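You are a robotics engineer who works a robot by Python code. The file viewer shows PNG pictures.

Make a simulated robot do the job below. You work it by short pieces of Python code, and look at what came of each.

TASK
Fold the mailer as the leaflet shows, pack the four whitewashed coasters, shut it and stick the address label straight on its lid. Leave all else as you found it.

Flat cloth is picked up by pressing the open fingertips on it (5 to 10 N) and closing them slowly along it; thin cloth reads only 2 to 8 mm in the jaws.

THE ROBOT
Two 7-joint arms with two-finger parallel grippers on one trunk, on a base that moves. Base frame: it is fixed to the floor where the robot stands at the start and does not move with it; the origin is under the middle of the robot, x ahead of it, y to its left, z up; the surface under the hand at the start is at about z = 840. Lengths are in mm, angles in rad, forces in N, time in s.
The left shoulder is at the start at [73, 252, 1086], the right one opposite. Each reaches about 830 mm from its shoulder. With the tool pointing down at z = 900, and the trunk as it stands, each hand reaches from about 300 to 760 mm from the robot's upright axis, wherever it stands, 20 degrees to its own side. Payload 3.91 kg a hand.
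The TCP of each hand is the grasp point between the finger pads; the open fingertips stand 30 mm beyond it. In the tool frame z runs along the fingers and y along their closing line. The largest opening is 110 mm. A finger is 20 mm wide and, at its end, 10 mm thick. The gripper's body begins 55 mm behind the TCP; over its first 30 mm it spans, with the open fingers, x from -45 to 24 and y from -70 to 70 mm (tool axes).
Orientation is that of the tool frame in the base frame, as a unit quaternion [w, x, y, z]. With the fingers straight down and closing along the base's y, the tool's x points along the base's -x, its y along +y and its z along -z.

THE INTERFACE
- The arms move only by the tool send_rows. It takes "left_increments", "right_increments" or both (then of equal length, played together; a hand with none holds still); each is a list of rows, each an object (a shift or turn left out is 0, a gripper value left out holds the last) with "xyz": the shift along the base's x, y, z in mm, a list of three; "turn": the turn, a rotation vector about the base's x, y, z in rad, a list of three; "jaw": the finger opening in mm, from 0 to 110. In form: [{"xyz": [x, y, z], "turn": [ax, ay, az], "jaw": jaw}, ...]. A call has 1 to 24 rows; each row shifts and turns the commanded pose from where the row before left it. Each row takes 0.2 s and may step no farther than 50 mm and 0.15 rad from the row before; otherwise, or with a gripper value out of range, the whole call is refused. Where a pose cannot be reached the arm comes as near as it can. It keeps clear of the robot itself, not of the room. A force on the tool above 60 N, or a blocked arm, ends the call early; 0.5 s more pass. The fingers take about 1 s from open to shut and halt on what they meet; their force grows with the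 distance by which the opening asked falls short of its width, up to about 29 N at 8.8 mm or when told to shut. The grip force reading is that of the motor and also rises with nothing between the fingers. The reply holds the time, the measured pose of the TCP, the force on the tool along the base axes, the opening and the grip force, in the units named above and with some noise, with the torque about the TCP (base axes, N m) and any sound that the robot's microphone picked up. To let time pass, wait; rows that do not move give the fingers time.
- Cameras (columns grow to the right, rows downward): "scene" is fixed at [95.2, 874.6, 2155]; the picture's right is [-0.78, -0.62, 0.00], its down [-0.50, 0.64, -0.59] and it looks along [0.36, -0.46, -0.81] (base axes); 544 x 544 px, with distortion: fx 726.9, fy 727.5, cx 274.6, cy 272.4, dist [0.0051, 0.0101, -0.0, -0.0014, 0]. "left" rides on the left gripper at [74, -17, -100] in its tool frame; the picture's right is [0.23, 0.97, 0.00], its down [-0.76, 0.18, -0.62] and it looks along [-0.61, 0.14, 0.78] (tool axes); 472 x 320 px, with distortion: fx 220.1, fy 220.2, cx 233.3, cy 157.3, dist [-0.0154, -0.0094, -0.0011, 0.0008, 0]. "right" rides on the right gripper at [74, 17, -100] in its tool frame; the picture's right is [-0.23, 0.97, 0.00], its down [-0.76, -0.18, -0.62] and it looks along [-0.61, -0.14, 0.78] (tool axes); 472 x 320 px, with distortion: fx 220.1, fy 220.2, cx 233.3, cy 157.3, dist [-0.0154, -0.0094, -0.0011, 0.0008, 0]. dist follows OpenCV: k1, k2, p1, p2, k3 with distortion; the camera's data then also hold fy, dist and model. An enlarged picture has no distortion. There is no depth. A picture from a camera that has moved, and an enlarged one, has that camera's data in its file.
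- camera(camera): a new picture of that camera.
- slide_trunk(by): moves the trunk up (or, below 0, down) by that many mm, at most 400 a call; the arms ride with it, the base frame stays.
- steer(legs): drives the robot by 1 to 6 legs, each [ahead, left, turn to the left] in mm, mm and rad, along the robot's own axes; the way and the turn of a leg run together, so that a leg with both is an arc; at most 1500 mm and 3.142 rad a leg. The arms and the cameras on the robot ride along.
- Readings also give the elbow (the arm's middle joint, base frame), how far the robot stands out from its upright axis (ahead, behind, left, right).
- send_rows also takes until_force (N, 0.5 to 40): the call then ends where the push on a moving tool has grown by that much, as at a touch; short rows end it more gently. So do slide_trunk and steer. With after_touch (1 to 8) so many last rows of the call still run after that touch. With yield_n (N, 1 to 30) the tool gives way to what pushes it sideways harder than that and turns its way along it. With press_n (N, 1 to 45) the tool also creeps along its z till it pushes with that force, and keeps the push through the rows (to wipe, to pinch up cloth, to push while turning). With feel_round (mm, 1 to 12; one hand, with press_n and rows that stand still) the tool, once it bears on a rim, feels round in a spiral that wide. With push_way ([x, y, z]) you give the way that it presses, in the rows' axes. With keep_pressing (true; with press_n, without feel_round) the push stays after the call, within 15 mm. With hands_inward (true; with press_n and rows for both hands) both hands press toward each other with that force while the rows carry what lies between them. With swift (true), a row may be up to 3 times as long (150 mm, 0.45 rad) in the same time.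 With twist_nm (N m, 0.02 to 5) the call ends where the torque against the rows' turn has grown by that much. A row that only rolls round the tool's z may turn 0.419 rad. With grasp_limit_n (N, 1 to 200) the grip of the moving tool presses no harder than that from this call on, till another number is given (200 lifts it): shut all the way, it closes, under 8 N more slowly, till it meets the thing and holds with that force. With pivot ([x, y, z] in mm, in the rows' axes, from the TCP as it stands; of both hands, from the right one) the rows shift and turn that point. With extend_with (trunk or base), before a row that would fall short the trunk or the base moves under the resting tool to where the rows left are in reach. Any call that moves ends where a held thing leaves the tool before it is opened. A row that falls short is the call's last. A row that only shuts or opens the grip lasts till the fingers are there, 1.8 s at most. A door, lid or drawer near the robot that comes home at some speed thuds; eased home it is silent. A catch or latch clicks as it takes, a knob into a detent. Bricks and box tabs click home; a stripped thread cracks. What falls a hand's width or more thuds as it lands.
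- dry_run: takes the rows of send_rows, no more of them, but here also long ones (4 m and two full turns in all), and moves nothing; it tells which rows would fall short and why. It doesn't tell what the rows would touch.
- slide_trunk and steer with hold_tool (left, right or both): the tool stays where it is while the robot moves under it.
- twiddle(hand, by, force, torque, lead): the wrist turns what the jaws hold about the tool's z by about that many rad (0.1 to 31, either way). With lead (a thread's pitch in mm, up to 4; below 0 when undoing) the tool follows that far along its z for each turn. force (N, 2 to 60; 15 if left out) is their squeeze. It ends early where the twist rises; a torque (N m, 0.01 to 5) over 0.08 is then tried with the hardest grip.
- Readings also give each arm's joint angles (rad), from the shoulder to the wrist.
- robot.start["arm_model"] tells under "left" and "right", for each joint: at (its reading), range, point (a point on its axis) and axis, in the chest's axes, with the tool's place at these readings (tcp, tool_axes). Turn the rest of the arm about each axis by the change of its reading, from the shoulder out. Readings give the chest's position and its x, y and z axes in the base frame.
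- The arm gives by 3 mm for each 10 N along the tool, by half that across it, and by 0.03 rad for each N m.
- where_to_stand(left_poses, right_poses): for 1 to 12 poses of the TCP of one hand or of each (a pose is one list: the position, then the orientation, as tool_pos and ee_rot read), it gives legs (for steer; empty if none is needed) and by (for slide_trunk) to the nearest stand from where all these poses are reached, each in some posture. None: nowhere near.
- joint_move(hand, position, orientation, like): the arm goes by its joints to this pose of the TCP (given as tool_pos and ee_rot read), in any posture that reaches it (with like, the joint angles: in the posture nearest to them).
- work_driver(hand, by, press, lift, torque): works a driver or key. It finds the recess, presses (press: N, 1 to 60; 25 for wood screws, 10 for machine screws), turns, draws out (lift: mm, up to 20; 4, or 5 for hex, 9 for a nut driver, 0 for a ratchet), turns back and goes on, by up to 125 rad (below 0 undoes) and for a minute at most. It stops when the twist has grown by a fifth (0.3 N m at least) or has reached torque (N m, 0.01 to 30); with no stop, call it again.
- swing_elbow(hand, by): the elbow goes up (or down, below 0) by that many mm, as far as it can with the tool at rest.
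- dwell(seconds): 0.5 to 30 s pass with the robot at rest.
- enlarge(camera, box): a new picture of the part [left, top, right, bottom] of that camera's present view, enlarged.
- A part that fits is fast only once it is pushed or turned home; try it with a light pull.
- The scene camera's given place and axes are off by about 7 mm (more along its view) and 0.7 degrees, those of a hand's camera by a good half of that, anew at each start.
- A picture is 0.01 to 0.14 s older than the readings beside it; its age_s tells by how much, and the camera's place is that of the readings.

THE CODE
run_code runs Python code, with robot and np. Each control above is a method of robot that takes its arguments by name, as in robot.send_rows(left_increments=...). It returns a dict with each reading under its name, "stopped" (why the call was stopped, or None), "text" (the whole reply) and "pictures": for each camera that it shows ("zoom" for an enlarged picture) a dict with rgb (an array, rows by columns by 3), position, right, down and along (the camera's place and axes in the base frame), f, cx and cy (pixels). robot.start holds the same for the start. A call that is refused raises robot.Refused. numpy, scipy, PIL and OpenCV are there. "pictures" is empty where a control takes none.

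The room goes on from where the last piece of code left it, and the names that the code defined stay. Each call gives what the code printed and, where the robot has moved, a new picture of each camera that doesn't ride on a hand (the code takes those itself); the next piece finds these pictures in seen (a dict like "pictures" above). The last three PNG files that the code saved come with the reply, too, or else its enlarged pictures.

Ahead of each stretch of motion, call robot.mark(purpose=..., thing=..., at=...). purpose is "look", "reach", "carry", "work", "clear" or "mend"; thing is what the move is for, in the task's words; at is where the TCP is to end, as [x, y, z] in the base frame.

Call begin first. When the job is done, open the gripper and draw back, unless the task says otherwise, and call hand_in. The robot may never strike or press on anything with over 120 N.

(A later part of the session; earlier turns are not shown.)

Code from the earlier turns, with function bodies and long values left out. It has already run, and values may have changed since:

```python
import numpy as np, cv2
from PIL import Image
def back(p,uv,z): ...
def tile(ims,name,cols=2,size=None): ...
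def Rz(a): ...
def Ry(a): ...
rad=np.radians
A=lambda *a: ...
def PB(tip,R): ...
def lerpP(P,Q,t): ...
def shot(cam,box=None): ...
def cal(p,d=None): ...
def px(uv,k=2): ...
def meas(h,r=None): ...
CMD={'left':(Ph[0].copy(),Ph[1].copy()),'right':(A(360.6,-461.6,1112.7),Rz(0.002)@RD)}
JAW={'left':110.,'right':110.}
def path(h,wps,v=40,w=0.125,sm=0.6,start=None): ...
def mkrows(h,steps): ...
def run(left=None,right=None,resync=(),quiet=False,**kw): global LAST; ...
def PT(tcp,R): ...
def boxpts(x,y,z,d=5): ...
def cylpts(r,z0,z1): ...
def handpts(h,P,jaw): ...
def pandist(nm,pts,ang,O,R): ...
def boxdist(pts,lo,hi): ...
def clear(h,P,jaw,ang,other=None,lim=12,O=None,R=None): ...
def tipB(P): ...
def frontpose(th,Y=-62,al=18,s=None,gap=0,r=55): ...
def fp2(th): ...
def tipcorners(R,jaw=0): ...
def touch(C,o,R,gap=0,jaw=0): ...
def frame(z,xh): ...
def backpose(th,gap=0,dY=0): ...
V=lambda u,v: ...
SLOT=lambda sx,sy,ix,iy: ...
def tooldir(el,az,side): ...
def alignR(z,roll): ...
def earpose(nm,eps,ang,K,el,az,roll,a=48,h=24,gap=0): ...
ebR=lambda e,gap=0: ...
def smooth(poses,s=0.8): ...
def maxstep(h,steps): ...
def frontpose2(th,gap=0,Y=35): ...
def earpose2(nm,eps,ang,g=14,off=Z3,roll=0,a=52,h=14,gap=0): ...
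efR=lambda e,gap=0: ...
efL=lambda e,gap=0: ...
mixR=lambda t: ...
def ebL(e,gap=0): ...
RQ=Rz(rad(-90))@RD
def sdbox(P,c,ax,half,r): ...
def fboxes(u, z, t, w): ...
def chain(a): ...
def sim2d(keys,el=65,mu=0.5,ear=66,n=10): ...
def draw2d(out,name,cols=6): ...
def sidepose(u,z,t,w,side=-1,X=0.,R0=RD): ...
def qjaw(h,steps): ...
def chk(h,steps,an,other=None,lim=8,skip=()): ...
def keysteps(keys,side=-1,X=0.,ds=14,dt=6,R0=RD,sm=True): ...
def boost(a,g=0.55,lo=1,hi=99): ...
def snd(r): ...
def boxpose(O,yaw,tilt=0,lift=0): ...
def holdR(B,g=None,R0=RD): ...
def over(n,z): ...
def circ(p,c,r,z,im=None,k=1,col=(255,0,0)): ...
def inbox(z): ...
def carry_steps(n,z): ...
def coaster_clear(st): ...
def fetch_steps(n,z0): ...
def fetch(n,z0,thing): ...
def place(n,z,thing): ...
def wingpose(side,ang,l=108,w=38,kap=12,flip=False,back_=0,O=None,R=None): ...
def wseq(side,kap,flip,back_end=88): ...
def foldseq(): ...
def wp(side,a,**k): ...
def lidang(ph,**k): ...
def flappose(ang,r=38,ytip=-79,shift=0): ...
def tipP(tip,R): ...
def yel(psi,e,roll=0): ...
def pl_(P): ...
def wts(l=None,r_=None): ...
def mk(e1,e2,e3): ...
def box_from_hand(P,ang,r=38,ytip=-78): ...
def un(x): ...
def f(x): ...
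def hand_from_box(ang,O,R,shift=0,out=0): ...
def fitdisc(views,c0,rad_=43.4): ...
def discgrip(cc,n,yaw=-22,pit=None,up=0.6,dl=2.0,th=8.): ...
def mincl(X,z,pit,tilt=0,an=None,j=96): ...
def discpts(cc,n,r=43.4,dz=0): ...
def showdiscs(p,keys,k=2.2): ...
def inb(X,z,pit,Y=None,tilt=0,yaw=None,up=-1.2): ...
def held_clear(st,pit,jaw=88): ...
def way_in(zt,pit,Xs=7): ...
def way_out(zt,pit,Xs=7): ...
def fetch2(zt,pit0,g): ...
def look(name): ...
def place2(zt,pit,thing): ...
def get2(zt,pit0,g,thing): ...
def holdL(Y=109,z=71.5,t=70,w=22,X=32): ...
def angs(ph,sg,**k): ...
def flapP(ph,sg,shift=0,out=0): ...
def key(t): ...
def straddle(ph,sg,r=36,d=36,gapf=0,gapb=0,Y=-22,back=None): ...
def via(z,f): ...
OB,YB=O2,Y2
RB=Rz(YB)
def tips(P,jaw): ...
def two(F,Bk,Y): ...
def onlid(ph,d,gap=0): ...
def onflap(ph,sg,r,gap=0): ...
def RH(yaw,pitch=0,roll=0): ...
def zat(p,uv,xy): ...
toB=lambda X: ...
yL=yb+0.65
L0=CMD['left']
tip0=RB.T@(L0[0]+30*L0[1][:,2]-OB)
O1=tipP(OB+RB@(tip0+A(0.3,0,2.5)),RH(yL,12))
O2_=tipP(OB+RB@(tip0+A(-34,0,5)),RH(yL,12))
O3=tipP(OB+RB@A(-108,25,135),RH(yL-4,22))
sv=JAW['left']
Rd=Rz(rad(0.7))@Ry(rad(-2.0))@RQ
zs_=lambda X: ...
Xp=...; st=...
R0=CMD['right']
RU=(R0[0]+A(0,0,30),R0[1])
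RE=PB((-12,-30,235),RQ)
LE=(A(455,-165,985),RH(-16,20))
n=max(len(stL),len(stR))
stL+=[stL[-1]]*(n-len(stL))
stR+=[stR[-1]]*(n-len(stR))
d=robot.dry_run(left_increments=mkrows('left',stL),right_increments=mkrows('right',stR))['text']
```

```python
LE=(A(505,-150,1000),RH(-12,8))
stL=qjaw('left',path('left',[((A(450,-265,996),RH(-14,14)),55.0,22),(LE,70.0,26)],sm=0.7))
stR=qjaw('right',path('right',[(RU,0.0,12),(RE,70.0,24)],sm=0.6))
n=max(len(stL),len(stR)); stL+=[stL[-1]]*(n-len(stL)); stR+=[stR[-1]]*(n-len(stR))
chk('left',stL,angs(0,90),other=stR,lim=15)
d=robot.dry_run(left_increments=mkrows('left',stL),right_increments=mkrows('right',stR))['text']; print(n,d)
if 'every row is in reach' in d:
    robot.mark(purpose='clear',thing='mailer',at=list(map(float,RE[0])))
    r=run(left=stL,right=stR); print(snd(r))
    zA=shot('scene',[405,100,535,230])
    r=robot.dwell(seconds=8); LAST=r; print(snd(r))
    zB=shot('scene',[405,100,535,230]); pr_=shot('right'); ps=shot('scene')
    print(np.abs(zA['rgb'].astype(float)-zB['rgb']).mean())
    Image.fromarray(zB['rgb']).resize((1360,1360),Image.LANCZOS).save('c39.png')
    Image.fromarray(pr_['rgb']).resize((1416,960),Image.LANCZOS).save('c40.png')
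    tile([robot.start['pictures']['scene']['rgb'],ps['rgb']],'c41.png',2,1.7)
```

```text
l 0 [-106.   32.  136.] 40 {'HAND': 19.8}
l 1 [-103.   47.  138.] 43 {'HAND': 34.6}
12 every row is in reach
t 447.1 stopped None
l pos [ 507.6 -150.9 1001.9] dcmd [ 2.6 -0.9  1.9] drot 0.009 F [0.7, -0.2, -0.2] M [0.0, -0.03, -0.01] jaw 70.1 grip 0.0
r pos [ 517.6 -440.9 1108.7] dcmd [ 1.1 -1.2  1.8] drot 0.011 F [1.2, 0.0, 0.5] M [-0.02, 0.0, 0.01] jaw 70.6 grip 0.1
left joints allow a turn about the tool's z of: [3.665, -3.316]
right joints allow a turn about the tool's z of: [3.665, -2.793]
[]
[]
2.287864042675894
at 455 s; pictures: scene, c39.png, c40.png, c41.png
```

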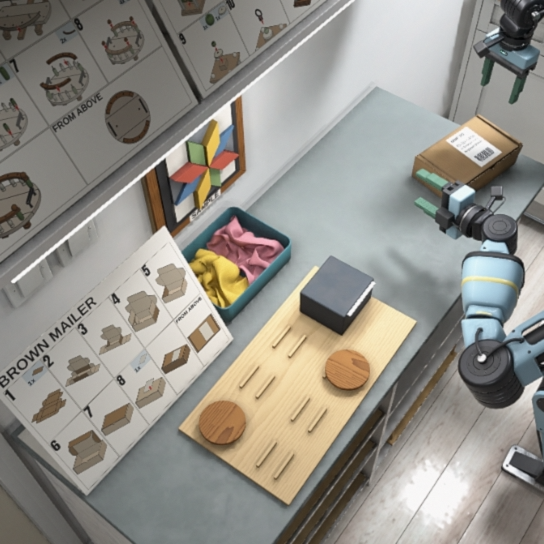

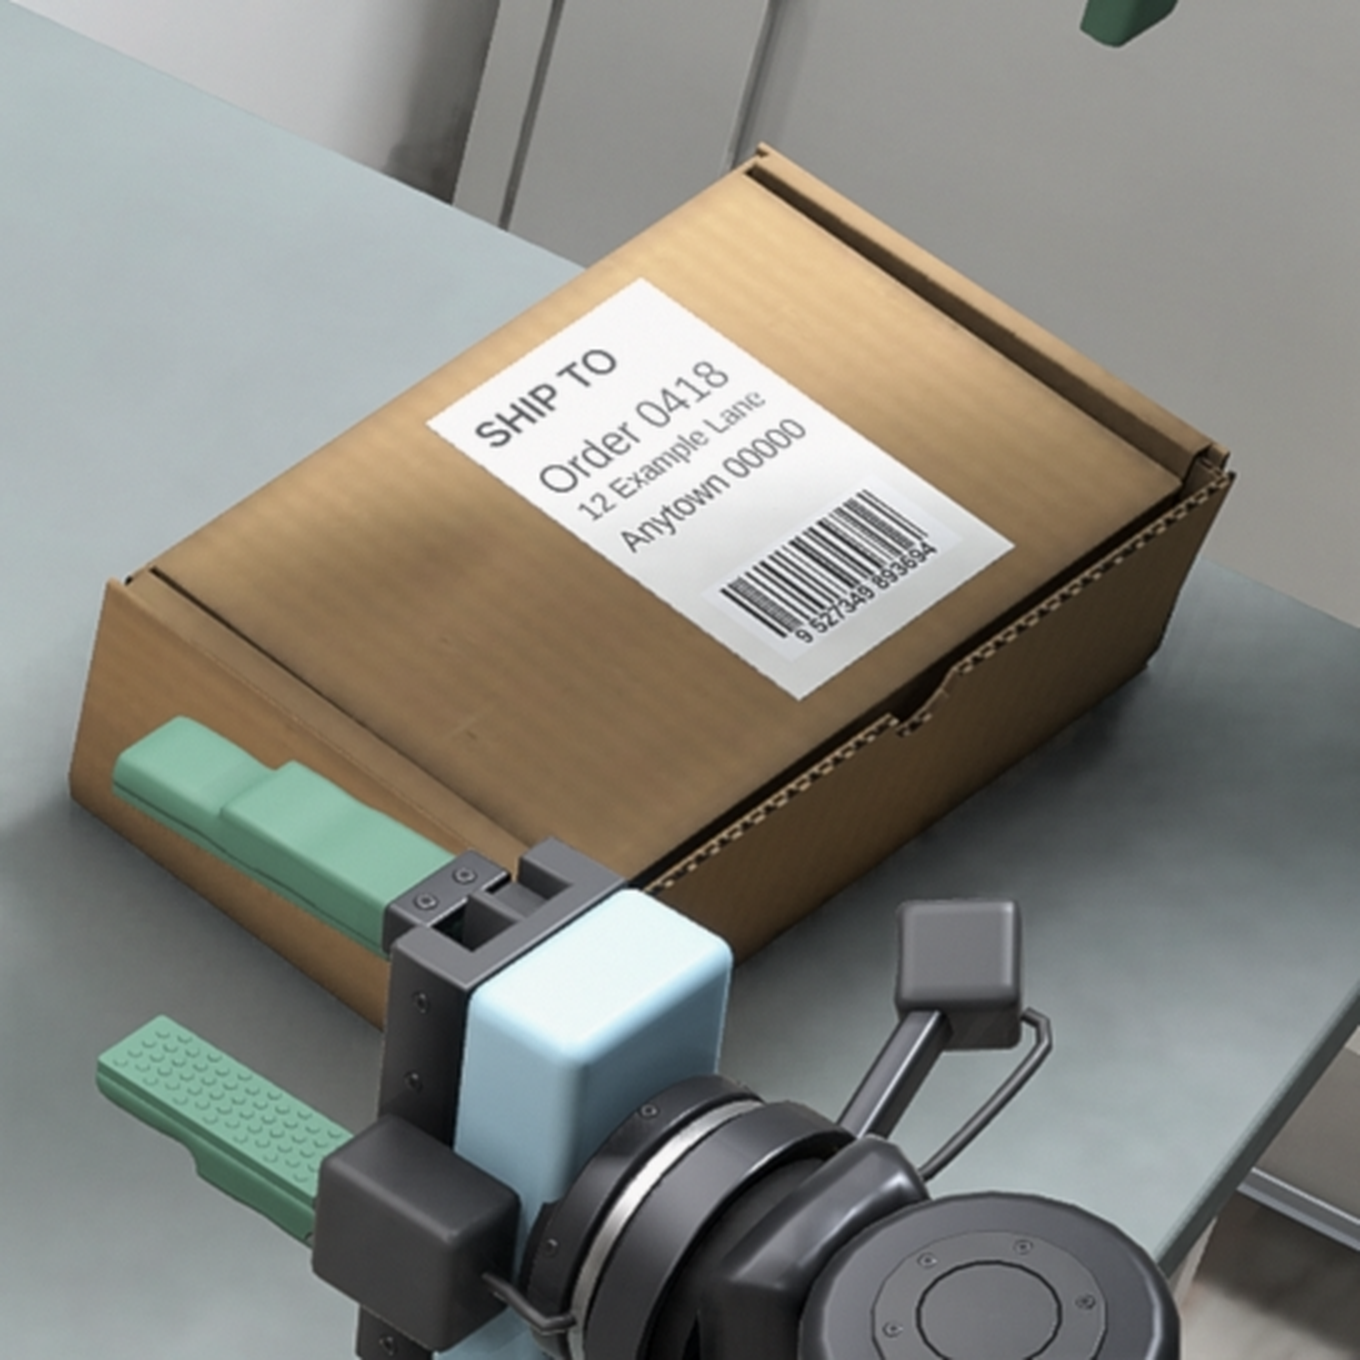

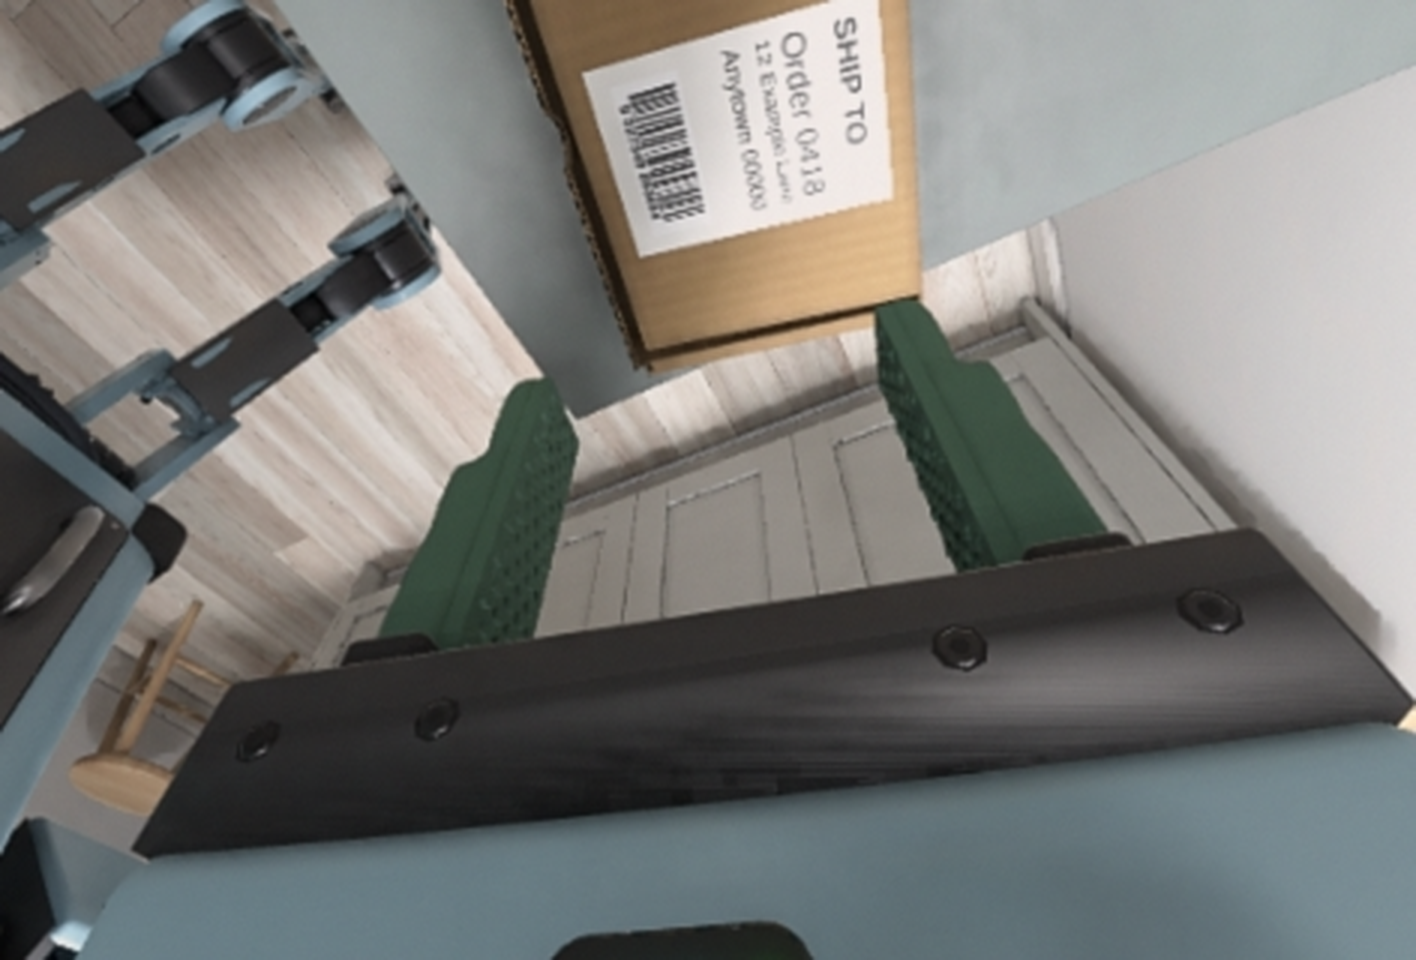

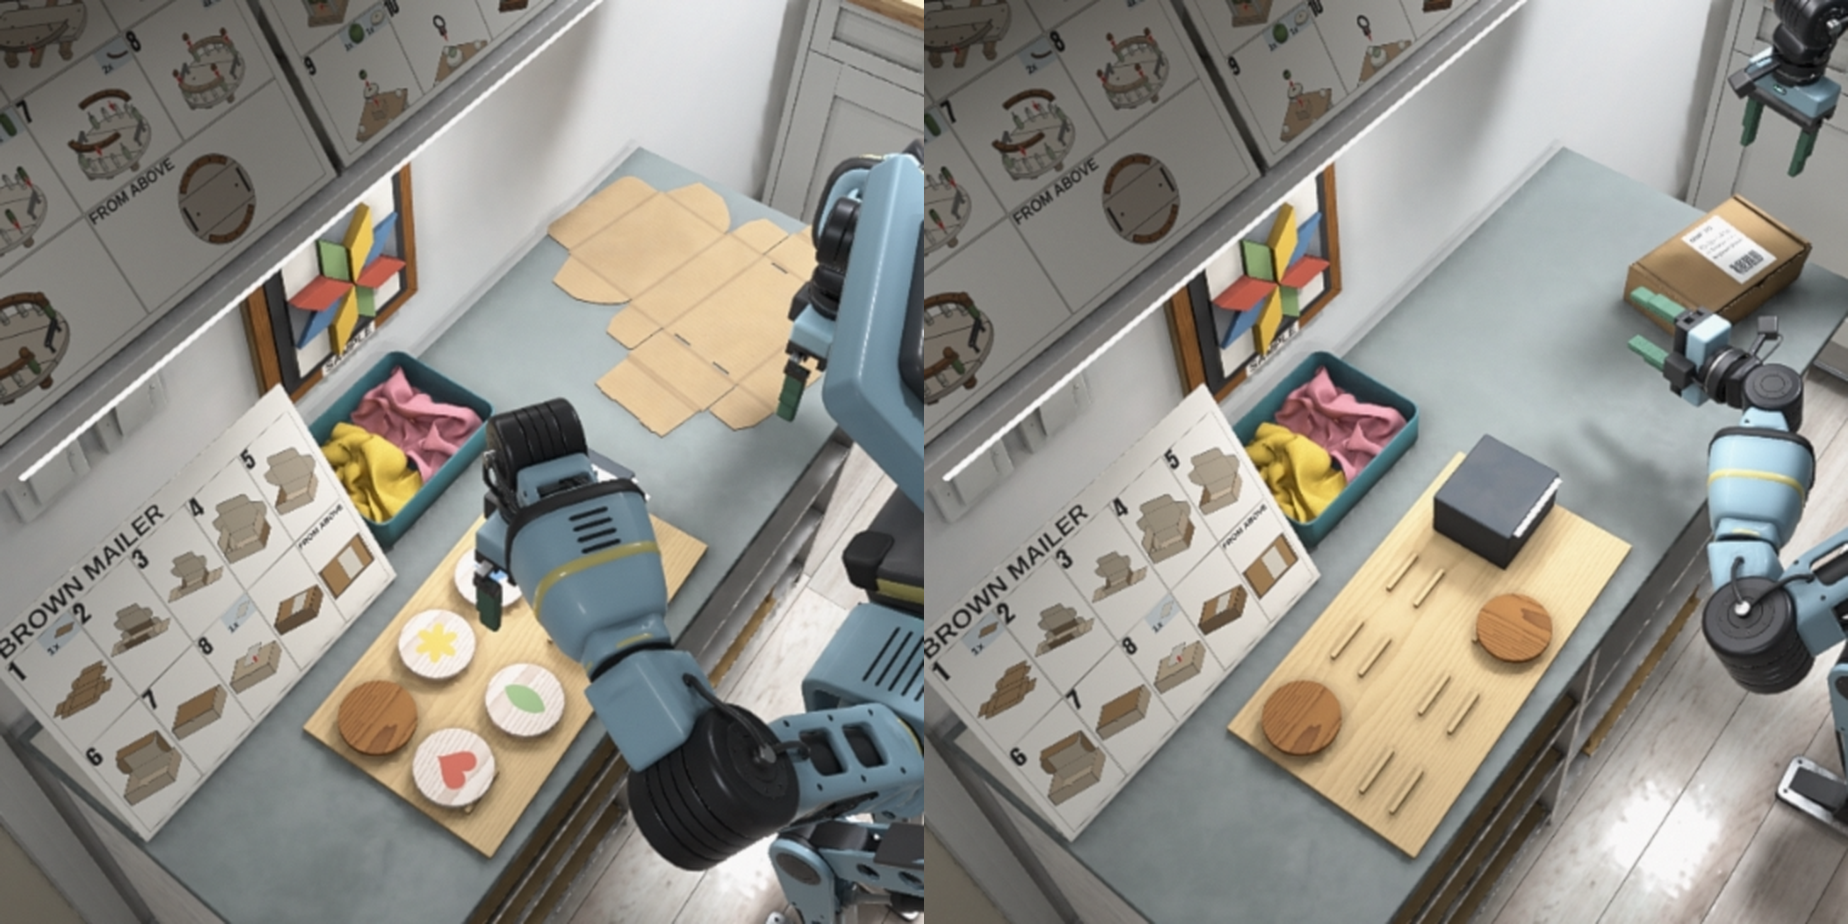

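```python
zt=OB[2]+68.5
L=np.array([toB(back(cal(zB),px(uv,2.5),zt)) for uv in [(801,700),(1015,546),(641,277),(425,422)]])[:,:2]
K=np.array([toB(back(cal(zB),px(uv,2.5),zt)) for uv in [(150,568),(745,173),(1180,487),(660,860)]])[:,:2]
ang=lambda v:round(float(np.degrees(np.arctan2(v[1],v[0]))),1)
print('label',L.tolist(),'centre',L.mean(0)); print('lid',K.tolist())
print('label edges',ang(L[1]-L[0]),ang(L[2]-L[3]),ang(L[3]-L[0]),ang(L[2]-L[1]),'lid edges',ang(K[1]-K[0]),ang(K[2]-K[3]),ang(K[1]-K[2]))
```

```text
label [[-55.2, 21.9], [-53.7, -53.4], [61.3, -55.5], [60.2, 20.3]] centre [  3.15  -16.675]
lid [[67.4, 104.2], [69.9, -102.0], [-65.2, -97.7], [-68.1, 83.6]]
label edges -88.9 -89.2 -0.8 -1.0 lid edges -89.3 -89.1 -1.8
at 455 s; pictures: none, as the robot has not moved
```

Request:
hand_in()

```text
Handed in.
```

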